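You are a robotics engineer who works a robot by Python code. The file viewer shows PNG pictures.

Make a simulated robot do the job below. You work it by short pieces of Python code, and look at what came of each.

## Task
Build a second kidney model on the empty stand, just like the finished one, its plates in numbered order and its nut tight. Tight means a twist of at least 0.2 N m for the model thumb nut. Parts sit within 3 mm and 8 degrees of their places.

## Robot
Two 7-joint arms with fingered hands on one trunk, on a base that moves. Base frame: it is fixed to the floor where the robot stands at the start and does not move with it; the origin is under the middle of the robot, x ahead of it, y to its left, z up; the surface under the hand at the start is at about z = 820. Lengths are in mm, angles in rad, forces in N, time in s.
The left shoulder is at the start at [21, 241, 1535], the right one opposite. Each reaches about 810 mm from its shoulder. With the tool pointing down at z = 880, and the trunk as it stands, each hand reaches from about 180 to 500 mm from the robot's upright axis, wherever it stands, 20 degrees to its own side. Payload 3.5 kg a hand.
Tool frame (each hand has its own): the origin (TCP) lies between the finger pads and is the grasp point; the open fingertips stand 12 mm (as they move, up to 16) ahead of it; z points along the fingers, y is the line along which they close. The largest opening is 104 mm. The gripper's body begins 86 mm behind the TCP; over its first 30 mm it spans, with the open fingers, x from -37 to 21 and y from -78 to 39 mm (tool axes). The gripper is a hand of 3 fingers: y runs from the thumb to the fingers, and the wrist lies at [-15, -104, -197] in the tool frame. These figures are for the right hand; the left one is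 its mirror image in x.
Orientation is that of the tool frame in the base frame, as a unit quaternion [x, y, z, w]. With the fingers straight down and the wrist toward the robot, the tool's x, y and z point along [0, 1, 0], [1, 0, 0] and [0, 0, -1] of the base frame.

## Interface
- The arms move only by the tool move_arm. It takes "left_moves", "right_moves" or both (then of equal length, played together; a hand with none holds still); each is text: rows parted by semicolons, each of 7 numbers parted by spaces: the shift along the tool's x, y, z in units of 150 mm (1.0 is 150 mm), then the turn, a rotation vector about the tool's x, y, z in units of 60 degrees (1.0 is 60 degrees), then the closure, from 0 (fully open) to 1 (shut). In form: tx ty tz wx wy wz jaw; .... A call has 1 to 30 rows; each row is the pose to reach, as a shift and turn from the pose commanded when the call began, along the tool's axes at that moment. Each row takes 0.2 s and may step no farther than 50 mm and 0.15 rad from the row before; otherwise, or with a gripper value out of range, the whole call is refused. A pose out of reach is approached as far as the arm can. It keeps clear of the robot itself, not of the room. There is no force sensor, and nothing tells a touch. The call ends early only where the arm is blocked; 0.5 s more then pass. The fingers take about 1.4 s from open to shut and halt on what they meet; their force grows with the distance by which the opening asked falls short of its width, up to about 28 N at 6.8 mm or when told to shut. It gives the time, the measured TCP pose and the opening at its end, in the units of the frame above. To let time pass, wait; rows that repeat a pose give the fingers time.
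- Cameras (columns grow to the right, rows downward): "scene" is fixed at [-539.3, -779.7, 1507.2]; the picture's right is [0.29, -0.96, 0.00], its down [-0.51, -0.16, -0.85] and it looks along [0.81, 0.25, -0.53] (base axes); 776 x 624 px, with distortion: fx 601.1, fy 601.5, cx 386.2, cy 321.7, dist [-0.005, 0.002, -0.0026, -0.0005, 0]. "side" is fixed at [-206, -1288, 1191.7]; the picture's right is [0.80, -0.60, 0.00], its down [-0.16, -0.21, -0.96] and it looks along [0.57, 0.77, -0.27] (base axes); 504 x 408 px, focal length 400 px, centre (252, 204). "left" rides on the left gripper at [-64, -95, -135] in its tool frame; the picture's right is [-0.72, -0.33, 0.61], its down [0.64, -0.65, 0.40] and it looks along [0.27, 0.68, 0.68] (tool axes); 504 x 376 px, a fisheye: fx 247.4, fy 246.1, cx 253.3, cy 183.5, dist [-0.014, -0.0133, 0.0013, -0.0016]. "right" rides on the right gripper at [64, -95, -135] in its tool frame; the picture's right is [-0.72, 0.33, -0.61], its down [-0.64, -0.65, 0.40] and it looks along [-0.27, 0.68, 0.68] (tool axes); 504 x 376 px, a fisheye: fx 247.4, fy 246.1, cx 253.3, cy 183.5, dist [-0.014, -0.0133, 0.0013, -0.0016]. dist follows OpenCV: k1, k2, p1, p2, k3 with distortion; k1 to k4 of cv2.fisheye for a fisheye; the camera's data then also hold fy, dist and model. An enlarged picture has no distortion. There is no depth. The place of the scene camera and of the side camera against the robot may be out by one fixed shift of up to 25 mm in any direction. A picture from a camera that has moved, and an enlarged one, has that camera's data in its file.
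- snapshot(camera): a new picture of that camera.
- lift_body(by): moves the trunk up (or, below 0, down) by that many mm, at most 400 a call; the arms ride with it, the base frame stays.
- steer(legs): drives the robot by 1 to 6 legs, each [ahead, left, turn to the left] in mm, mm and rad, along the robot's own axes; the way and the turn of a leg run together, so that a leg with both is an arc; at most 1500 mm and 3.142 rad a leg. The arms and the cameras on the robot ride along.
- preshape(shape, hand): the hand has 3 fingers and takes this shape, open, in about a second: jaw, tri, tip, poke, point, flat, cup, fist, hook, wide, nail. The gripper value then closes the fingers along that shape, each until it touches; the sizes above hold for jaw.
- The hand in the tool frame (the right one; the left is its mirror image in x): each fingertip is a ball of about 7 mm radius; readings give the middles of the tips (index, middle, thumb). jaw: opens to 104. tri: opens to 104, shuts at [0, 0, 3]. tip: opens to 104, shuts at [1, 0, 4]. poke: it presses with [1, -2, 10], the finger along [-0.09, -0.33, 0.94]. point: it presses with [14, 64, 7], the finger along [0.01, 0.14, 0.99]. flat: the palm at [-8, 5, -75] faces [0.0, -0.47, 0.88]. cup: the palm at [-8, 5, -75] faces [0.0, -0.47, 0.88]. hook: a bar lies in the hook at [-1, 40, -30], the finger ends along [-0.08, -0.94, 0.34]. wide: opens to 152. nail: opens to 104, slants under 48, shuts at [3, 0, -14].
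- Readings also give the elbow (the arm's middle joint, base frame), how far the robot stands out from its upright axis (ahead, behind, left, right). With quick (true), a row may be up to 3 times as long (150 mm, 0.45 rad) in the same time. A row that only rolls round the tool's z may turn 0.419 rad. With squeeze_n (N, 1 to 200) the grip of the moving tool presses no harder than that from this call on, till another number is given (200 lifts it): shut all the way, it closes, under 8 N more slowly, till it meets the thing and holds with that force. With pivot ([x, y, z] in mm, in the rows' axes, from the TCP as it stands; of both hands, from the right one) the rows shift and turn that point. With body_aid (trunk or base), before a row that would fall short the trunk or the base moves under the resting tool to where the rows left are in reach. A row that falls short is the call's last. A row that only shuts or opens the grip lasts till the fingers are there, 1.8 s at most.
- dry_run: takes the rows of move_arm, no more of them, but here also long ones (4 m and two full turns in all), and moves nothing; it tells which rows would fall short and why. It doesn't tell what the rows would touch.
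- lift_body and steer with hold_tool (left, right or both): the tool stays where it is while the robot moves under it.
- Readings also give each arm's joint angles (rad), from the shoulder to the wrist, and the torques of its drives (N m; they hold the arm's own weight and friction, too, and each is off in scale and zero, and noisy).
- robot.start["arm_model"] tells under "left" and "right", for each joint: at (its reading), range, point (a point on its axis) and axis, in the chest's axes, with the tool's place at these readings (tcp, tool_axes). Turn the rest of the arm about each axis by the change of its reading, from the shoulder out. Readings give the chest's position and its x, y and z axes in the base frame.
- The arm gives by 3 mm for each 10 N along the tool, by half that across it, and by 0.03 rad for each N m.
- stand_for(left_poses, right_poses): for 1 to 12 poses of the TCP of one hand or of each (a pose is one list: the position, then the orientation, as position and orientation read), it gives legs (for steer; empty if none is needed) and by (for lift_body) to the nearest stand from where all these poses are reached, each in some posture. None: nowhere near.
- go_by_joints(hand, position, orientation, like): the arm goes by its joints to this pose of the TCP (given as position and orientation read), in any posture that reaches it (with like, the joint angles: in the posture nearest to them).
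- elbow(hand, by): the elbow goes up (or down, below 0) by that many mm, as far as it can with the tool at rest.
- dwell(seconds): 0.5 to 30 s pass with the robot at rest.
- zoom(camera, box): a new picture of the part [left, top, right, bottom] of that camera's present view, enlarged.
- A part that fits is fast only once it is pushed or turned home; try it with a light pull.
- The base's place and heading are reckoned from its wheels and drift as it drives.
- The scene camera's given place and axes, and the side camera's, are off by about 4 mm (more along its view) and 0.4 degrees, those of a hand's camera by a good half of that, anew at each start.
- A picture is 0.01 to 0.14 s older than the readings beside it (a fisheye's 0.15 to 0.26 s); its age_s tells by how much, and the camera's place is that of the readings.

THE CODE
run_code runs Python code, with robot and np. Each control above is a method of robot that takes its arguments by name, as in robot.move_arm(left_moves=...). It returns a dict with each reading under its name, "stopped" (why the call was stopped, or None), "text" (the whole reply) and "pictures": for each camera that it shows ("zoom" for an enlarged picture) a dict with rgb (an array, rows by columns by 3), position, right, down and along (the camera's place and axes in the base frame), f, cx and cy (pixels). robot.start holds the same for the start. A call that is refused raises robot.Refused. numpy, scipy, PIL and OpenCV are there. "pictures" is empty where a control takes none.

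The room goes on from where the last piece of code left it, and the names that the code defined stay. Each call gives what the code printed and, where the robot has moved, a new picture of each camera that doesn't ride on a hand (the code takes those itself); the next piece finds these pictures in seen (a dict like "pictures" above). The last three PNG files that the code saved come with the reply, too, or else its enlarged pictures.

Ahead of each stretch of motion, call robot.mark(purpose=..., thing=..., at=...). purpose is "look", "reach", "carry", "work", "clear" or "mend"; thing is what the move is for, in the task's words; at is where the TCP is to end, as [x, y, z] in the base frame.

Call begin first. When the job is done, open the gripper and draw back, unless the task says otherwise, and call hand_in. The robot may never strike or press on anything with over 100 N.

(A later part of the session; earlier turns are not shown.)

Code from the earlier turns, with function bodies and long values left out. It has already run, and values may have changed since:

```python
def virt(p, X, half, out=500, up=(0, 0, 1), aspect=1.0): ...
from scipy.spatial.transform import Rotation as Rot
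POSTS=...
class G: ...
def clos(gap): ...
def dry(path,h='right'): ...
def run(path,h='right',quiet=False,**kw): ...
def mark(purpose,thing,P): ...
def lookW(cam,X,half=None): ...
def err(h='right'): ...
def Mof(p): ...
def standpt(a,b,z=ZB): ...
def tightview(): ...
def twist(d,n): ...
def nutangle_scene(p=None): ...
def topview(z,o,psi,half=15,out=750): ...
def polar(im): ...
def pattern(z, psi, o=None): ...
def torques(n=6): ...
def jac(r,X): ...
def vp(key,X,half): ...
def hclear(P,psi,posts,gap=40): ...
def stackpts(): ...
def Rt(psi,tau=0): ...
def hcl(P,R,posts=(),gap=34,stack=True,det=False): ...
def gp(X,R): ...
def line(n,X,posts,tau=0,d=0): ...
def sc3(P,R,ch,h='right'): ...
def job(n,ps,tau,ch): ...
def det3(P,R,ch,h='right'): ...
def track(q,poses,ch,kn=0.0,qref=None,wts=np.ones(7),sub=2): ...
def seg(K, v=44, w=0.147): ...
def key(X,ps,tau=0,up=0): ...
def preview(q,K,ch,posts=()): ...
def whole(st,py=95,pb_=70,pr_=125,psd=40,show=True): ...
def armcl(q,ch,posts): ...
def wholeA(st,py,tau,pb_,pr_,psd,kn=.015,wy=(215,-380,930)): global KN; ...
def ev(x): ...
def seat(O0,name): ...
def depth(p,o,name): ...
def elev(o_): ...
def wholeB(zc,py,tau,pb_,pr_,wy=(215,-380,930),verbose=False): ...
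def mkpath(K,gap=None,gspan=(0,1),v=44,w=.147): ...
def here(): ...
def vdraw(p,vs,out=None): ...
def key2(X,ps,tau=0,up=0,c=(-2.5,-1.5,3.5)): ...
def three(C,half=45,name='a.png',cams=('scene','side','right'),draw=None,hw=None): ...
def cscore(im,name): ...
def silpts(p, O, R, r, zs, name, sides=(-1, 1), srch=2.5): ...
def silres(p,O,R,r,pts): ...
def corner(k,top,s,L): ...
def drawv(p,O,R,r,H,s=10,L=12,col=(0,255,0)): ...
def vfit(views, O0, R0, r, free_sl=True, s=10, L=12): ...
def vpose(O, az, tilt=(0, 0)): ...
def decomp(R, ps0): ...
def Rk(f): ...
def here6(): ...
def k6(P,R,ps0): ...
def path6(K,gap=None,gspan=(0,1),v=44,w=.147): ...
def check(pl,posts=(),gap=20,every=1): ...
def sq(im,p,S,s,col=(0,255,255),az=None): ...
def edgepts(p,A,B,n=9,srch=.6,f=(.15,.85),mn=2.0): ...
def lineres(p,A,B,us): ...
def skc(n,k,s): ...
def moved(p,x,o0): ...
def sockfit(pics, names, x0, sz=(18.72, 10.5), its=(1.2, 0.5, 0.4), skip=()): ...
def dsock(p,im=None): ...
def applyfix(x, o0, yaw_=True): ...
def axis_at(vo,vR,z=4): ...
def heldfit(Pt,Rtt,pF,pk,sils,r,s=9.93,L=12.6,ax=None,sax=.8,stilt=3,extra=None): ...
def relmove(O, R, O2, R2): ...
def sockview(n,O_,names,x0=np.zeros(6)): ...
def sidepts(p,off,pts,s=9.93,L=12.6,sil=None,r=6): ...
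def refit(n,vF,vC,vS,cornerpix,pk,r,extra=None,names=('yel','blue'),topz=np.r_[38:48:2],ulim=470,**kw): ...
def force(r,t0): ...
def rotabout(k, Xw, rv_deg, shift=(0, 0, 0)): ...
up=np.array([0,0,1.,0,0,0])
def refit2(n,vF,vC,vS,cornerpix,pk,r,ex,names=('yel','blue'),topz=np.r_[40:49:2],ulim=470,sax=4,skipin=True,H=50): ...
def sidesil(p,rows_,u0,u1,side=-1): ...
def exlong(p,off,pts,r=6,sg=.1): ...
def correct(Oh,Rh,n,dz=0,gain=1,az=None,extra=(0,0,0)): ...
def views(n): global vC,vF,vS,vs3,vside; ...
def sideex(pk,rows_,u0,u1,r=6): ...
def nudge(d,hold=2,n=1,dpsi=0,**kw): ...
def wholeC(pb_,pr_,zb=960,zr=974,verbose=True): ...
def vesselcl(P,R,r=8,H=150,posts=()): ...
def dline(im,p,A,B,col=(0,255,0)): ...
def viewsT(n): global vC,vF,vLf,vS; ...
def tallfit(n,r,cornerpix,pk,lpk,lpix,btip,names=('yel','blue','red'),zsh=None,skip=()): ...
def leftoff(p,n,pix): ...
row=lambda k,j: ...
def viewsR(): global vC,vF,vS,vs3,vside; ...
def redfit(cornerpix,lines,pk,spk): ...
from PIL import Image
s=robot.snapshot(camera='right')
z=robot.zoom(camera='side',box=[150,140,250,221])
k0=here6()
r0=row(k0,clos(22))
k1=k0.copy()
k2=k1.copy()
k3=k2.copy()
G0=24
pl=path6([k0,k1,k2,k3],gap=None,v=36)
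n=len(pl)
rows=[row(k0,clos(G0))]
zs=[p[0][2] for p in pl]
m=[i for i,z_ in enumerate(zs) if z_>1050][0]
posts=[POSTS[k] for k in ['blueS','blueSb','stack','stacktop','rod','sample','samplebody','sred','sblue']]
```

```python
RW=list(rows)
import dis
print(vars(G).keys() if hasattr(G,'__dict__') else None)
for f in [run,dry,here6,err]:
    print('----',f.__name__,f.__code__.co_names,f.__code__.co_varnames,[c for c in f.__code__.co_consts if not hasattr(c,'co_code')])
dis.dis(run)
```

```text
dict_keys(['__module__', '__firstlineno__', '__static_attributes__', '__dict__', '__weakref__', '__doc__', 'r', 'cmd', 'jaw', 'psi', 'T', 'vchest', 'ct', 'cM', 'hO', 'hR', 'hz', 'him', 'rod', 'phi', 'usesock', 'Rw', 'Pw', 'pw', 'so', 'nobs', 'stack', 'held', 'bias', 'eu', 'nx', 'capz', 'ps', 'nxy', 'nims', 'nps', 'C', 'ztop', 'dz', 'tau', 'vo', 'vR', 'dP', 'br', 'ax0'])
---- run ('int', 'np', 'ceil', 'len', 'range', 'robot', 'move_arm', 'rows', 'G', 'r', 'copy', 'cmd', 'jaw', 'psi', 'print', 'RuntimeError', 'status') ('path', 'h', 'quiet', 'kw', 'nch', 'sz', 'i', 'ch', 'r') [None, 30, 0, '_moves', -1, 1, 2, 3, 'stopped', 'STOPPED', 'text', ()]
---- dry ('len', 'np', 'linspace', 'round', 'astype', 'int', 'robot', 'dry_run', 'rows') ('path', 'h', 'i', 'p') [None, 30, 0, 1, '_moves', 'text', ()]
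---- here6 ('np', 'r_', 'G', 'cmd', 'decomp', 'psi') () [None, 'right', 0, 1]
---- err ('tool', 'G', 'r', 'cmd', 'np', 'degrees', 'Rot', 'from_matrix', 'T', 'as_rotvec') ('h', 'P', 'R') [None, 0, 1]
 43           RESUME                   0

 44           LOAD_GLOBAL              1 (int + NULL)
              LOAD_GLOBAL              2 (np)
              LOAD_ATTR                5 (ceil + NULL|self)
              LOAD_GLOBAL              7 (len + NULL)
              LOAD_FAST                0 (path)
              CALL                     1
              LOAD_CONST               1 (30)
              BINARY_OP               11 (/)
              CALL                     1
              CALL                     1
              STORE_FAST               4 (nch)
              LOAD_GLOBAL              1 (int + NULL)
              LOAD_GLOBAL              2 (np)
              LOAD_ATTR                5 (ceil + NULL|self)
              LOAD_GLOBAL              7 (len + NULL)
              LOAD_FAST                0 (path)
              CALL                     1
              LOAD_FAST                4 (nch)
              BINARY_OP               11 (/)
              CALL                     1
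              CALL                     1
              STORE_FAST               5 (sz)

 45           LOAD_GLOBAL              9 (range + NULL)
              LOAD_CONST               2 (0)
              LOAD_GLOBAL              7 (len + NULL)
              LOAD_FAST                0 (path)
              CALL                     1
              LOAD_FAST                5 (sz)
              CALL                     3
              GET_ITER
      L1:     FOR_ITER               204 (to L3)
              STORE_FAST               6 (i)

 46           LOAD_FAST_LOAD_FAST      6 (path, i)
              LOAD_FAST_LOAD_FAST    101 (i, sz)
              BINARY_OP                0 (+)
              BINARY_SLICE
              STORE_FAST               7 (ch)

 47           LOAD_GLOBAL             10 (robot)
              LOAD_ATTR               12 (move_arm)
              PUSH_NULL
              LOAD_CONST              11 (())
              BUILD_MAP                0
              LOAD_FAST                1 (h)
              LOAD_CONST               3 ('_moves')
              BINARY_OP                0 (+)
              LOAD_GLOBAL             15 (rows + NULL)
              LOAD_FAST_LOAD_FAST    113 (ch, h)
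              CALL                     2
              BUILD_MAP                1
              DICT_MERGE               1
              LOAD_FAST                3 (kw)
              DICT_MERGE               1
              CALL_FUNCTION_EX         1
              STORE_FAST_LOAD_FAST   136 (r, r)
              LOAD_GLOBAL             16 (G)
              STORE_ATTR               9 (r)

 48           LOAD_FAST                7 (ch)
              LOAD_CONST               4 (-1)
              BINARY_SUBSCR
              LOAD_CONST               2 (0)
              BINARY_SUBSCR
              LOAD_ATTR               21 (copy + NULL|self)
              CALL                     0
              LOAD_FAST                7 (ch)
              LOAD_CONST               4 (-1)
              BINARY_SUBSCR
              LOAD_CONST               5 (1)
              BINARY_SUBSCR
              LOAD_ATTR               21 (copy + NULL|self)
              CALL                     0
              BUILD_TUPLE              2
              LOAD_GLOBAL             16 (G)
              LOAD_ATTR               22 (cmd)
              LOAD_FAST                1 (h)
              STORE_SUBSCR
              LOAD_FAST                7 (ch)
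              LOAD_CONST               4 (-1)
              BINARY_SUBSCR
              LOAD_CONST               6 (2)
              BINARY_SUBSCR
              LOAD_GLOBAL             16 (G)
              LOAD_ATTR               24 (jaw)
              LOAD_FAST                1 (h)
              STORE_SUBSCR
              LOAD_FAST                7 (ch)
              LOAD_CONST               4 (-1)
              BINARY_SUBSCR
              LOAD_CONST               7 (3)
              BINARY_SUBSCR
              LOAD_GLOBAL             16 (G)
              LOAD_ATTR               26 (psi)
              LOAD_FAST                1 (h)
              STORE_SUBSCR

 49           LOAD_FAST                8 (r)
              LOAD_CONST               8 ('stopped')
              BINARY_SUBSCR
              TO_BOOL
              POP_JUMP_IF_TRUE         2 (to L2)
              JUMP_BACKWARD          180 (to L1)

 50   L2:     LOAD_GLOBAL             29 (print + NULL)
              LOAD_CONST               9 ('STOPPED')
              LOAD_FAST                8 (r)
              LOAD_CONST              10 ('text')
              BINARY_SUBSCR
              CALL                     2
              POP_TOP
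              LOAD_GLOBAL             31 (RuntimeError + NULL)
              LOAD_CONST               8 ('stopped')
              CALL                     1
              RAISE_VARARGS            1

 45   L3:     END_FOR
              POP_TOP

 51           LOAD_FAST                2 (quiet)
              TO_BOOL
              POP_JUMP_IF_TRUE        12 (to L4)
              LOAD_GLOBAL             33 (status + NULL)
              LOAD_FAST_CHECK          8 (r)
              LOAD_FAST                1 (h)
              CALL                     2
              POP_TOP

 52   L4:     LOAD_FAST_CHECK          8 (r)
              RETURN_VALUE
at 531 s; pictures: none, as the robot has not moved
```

```python
def rows(path,h='right'):
    P0,R0=G.cmd[h]
    out=[]
    for p in path:
        t=R0.T@(p[0]-P0)/150.
        w=Rot.from_matrix(R0.T@p[1]).as_rotvec()/np.radians(60)
        out.append(' '.join('%.5f'%x for x in list(t)+list(w)+[min(1,max(0,p[2]))]))
    return '; '.join(out)
print(rows(RW).replace('; ','\n'))
print(dry(RW))
```

```text
0.00000 0.00000 0.00000 0.00000 0.00000 -0.00000 0.76923
0.00028 0.00907 -0.22502 0.00000 0.00000 -0.00000 0.76923
0.00052 0.01673 -0.41476 0.00000 0.00000 -0.00000 0.76923
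-0.01305 -0.01735 -0.57229 0.00000 0.00000 -0.00000 0.76923
-0.07080 -0.18918 -0.71111 0.00000 0.00000 -0.00000 0.65934
-0.12162 -0.36612 -0.78060 -0.00000 -0.00007 0.00167 0.54945
-0.16349 -0.53935 -0.82690 -0.00002 -0.00074 0.01838 0.43956
-0.20210 -0.72330 -0.86631 -0.00006 -0.00206 0.05111 0.32967
-0.23755 -0.91860 -0.89804 -0.00012 -0.00393 0.09745 0.21978
-0.26995 -1.12586 -0.92132 -0.00020 -0.00625 0.15501 0.10989
-0.29942 -1.34571 -0.93537 -0.00028 -0.00893 0.22140 0.00000
every row is in reach
right fingertips at the last pose, as now bent (base frame): [[263.0, -320.0, 1102.0], [271.0, -335.0, 1101.0], [252.0, -333.0, 1103.0]]
at 531 s; pictures: scene, side
```

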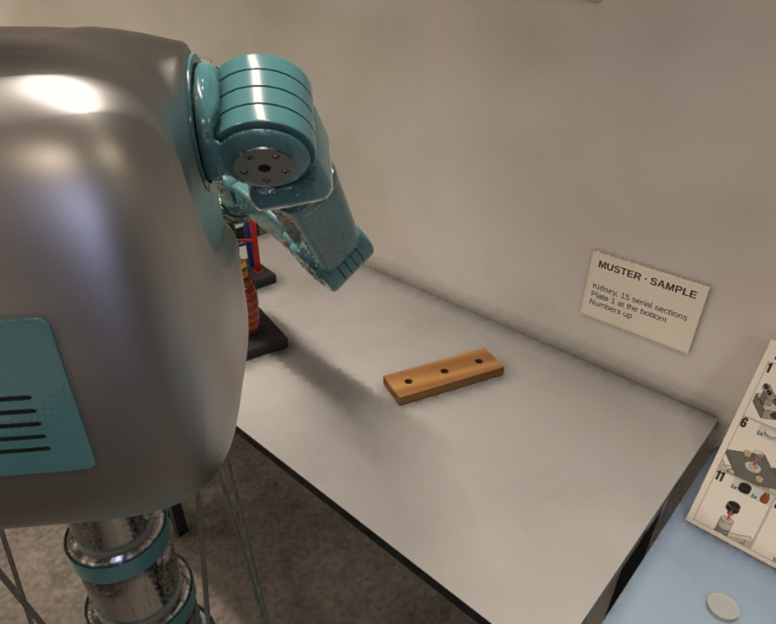

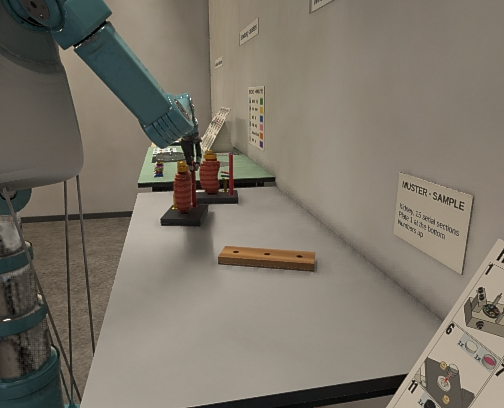

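```python
mark('clear','red vessel',RW[-1][0])
r=run(RW+[RW[-1]])
z=robot.zoom(camera='side',box=[150,140,250,221])
Image.fromarray(z['pictures']['zoom']['rgb']).resize((1512,1224),Image.LANCZOS).save('b.png')
s=robot.snapshot(camera='right')
Image.fromarray(s['pictures']['right']['rgb']).resize((1512,1128),Image.LANCZOS).save('a.png')
```

```text
t 535.0 stop None P [ 259.5 -329.6 1107.2] yaw 29.74 tilt [2.51, 1.59] gap 95.2 tips [[5.8, 57.6, 2.6], [-10.6, 58.8, 4.5], [-0.1, -58.7, 2.2]] 
   q [0.323, 0.71, -0.422, 2.477, 0.433, -1.716, 0.752] elb [126.9, -634.6, 1154.0] chest [-162.9, -295.7, 1369.5] base [-175.2, -304.2, 0.454]
at 537 s; pictures: scene, side, b.png, a.png
```

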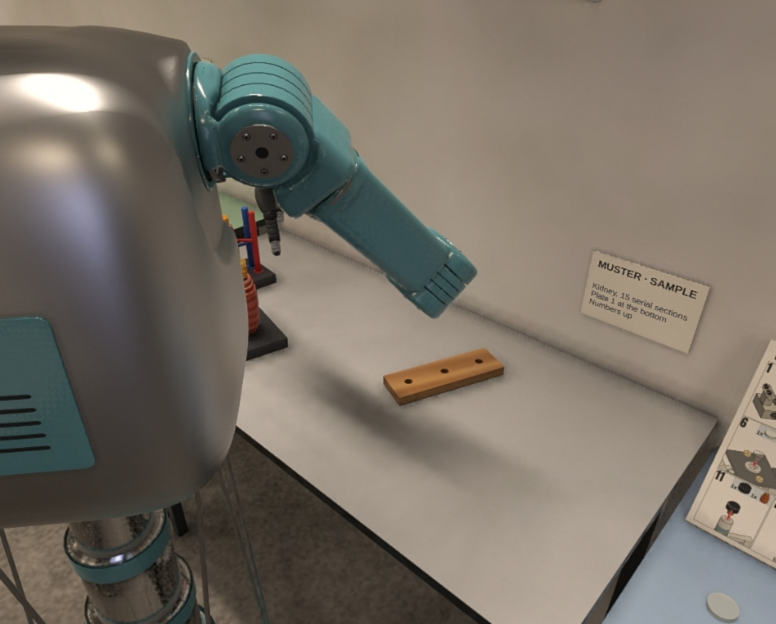

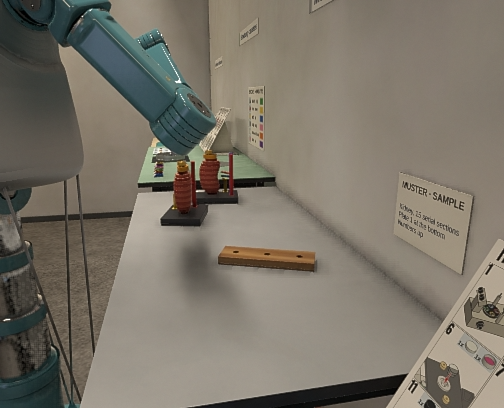

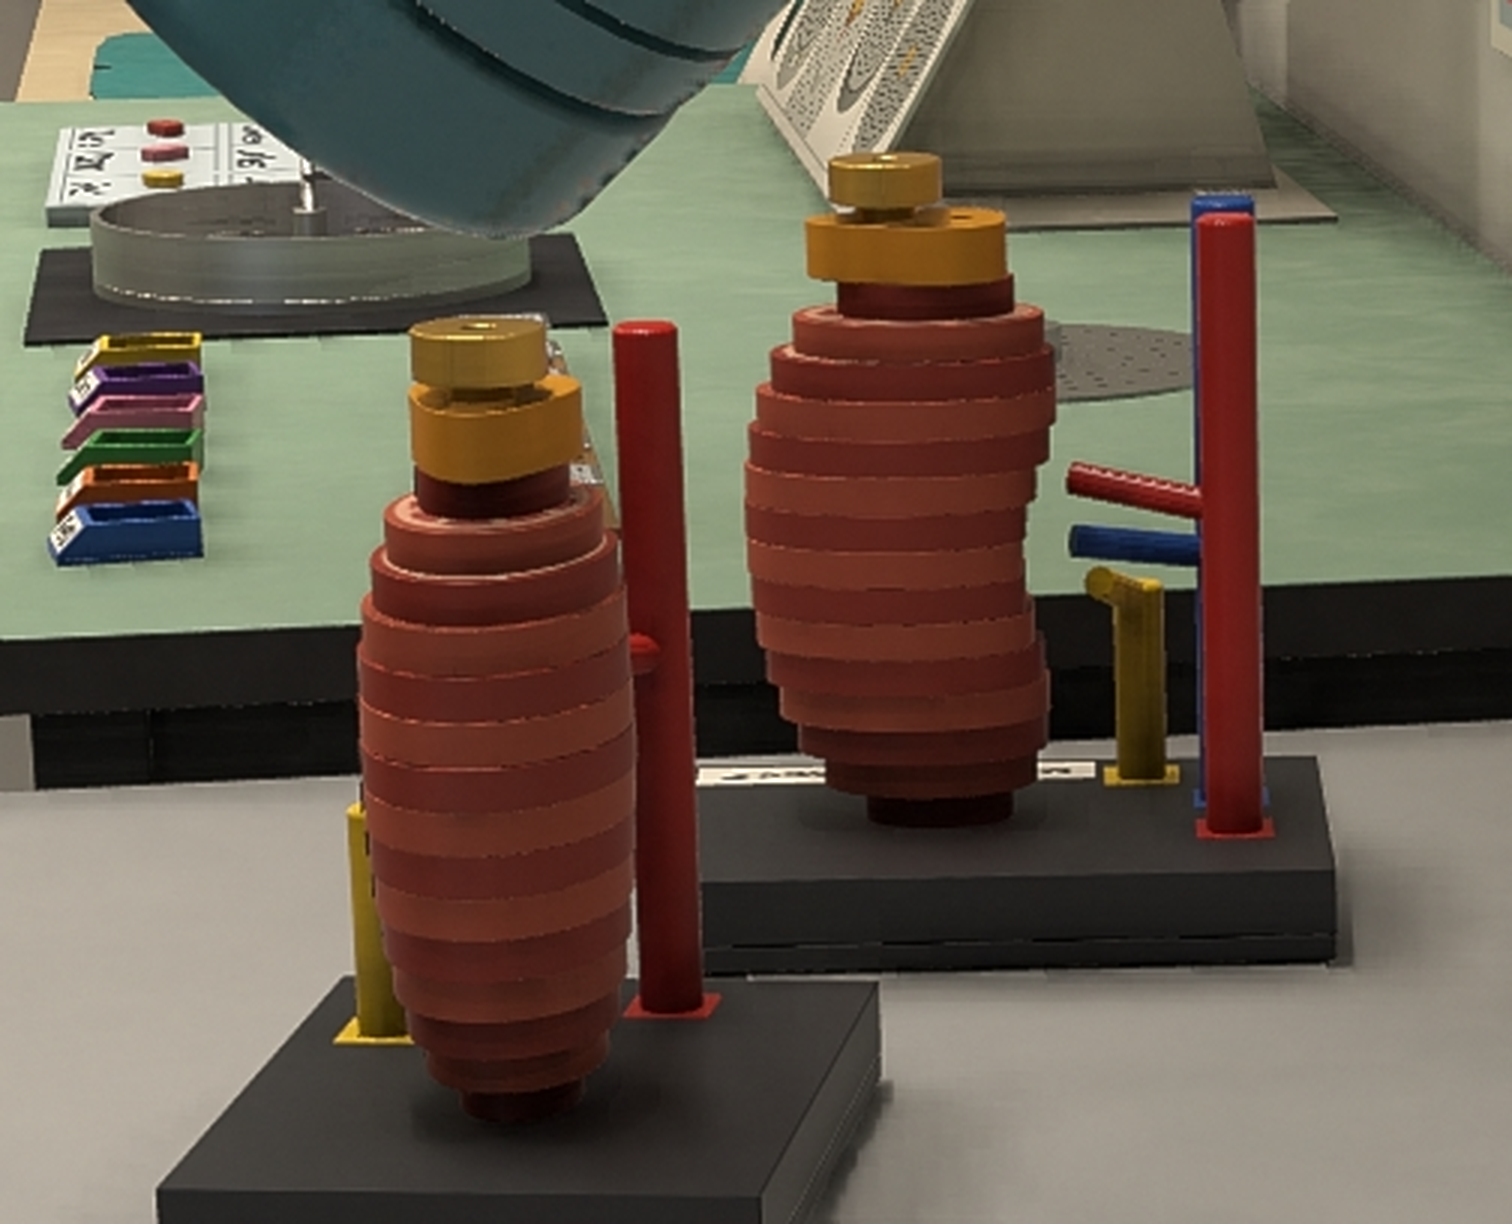

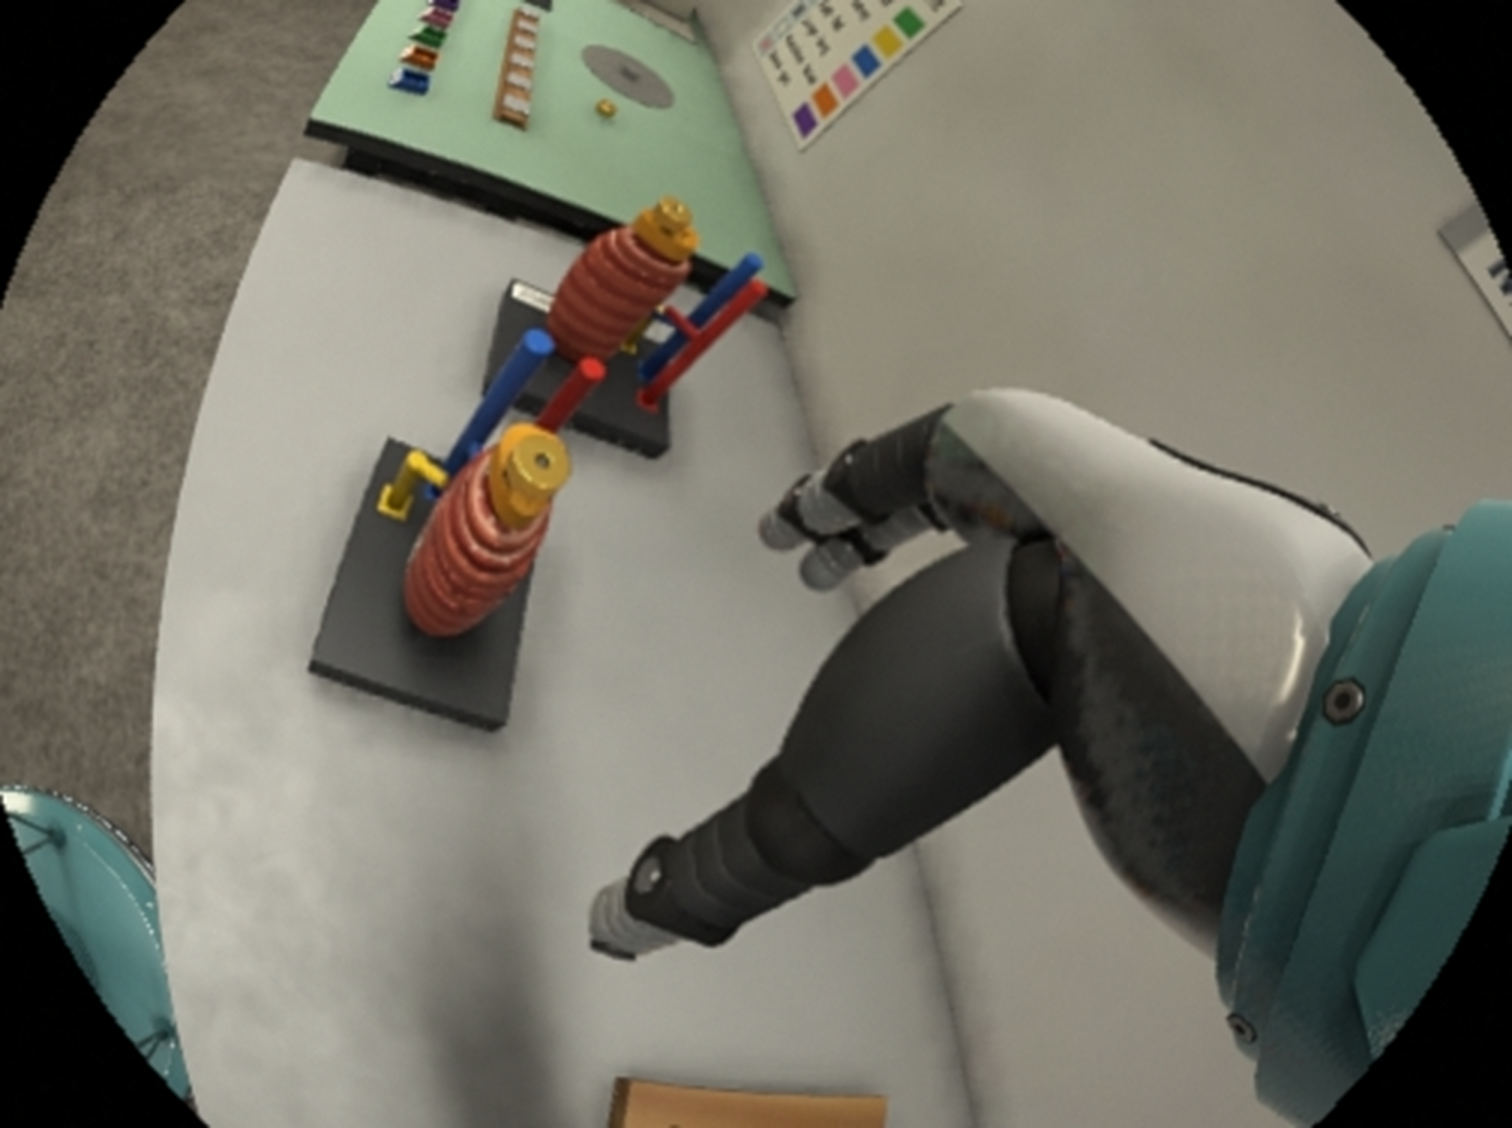

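```python
X=standpt(45,10,925)
v=virt(lookW('left',X,62),X,105,1000)
print(type(v), v.keys() if isinstance(v,dict) else len(v))
XS=np.array([545,-62,925.])
v2=virt(lookW('left',XS,62),XS,105,1000)
def im(v):
    if isinstance(v,dict): 
        return v['rgb']
    return v[0] if isinstance(v,tuple) else v
a=np.asarray(im(v)); b=np.asarray(im(v2))
Image.fromarray(np.hstack([a,b]).astype(np.uint8)).save('a.png')
```

```text
<class 'dict'> dict_keys(['rgb', 'position', 'right', 'down', 'along', 'f', 'cx', 'cy'])
at 542 s; pictures: a.png
```

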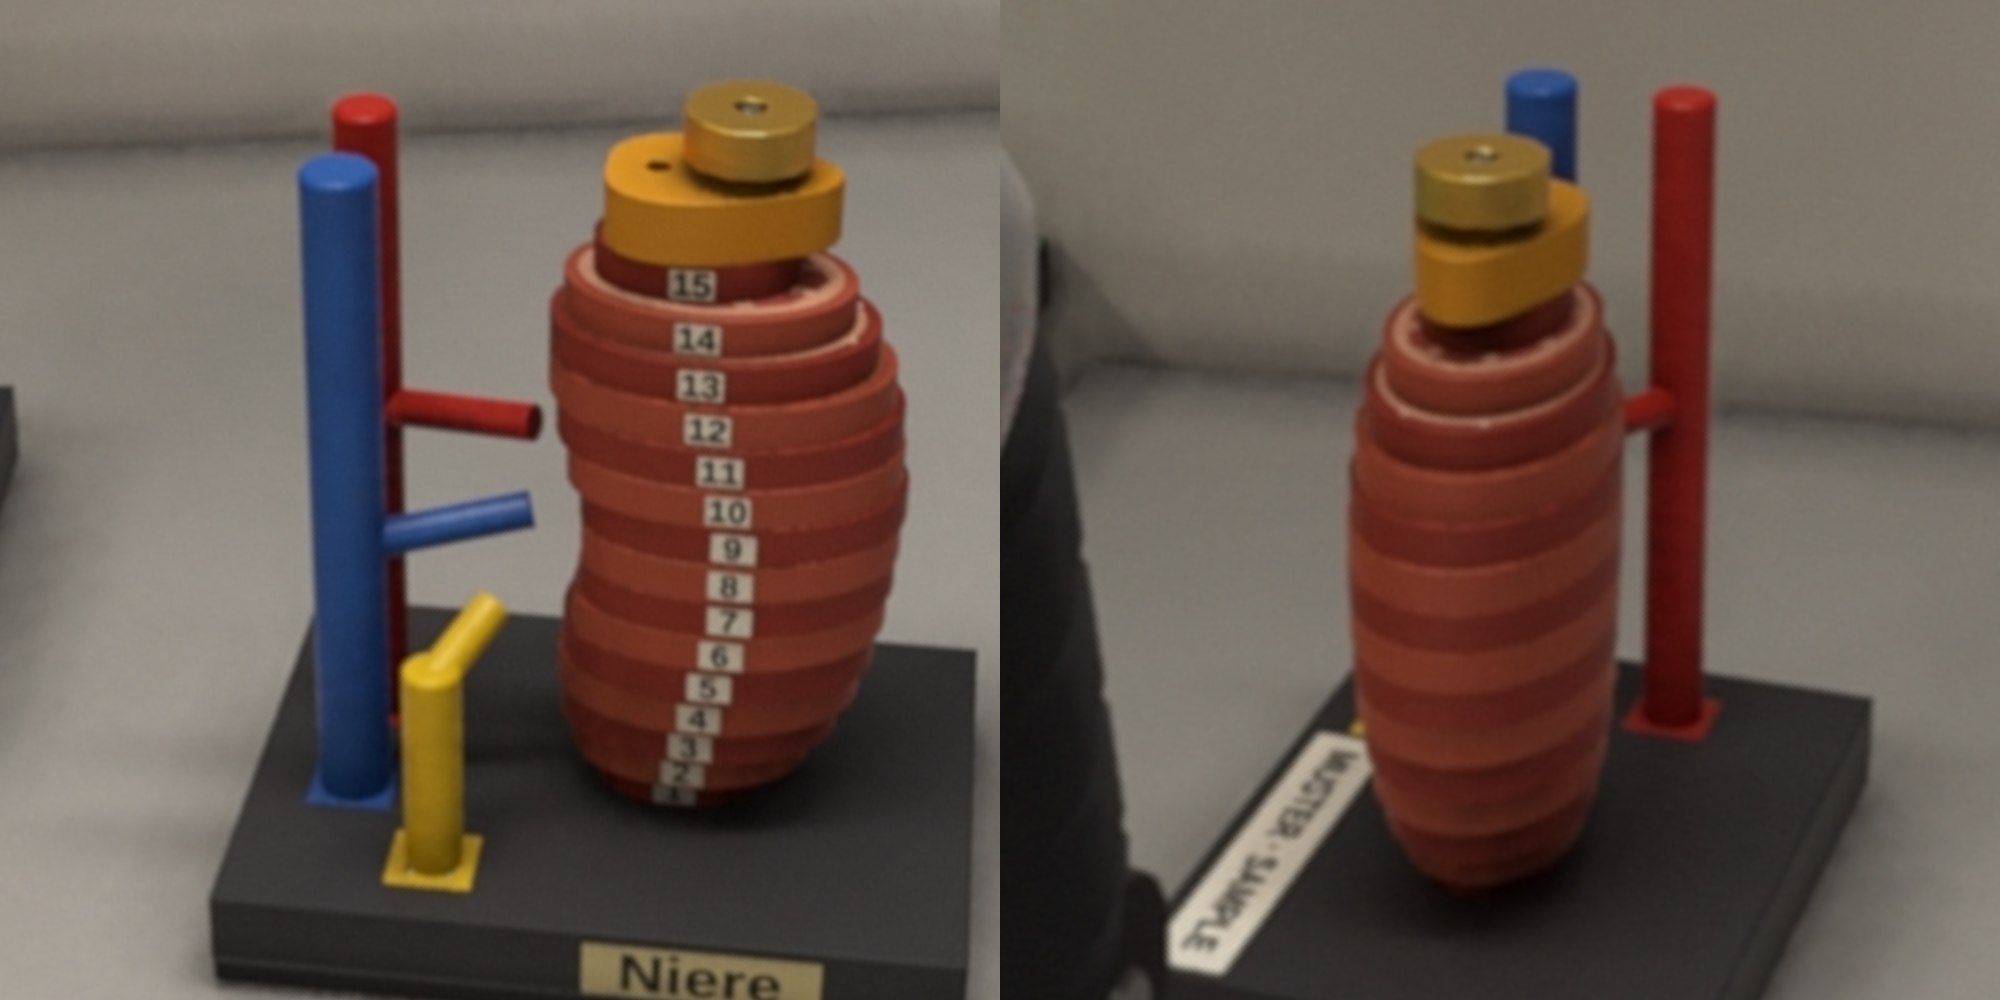

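```python
def rayv(v,u,w):
    d=np.array(v['along'])+np.array(v['right'])*(u-v['cx'])/v['f']+np.array(v['down'])*(w-v['cy'])/v['f']
    return np.array(v['position'],float),d/np.linalg.norm(d)
def stem(v,bot,top,zb=846.4):
    o,d=rayv(v,*bot); B=o+d*(zb-o[2])/d[2]
    o,d=rayv(v,*top)
    h=d[:2]/np.linalg.norm(d[:2]); s=((B-o)[:2]@h)/np.linalg.norm(d[:2]); T=o+d*s
    side_=(T-B)[:2]@np.array([-h[1],h[0]])
    return B.round(1),round(T[2]-zb,1),round(np.degrees(np.arctan2(side_,T[2]-zb)),2)
print('new blue (left cam)',stem(v,(354,785),(338,172)))
print('new yel (left cam)',stem(v,(434,860),(431,672)))
print('sample red (left cam)',stem(v2,(672,718),(686,98)))
zz=robot.zoom(camera='side',box=[150,140,250,221])['pictures']['zoom']
f3=lambda p:((p[0]+.5)/3-.5,(p[1]+.5)/3-.5)
print('new red (side)',stem(zz,f3((672,1006)),f3((645,328))))
print('sample red (side)',stem(zz,f3((1235,827)),f3((1225,218))))
s=robot.snapshot(camera='left')
Image.fromarray(s['pictures']['left']['rgb']).resize((1512,1128),Image.LANCZOS).save('a.png')
print(G.r['left_position'],G.r['left_finger_gap'],G.r['right_position'],G.jaw)
```

```text
new blue (left cam) (array([ 366.4, -151.9,  846.4]), 150.8, -0.16)
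new yel (left cam) (array([ 333.2, -153.6,  846.4]), 49.1, 0.11)
sample red (left cam) (array([ 582.5, -112.4,  846.4]), 150.6, -0.0)
new red (side) (array([ 374.4, -196.5,  846.4]), 143.8, -0.0)
sample red (side) (array([ 555.6, -138.1,  846.4]), 143.6, 0.14)
[-36.7, 128.9, 1119.1] 103.7 [259.5, -329.6, 1107.2] {'left': 0.0, 'right': 0.0}
at 544 s; pictures: a.png
```

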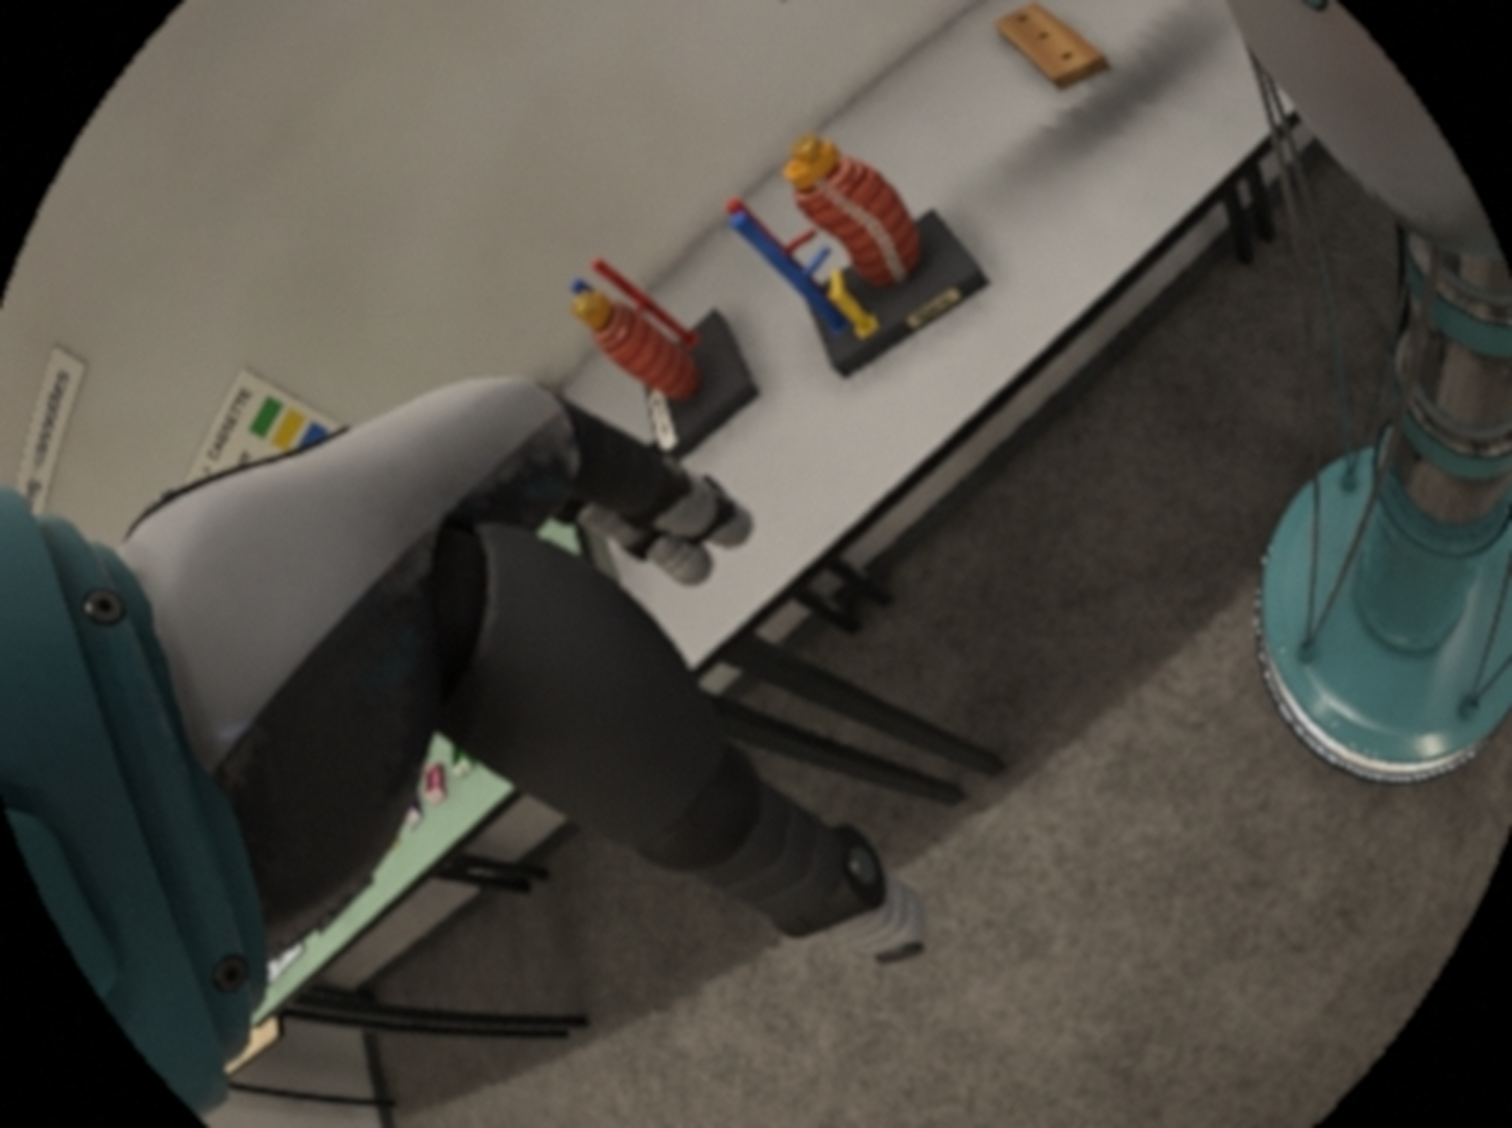

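Request:
hand_in()

```text
Handed in.
```

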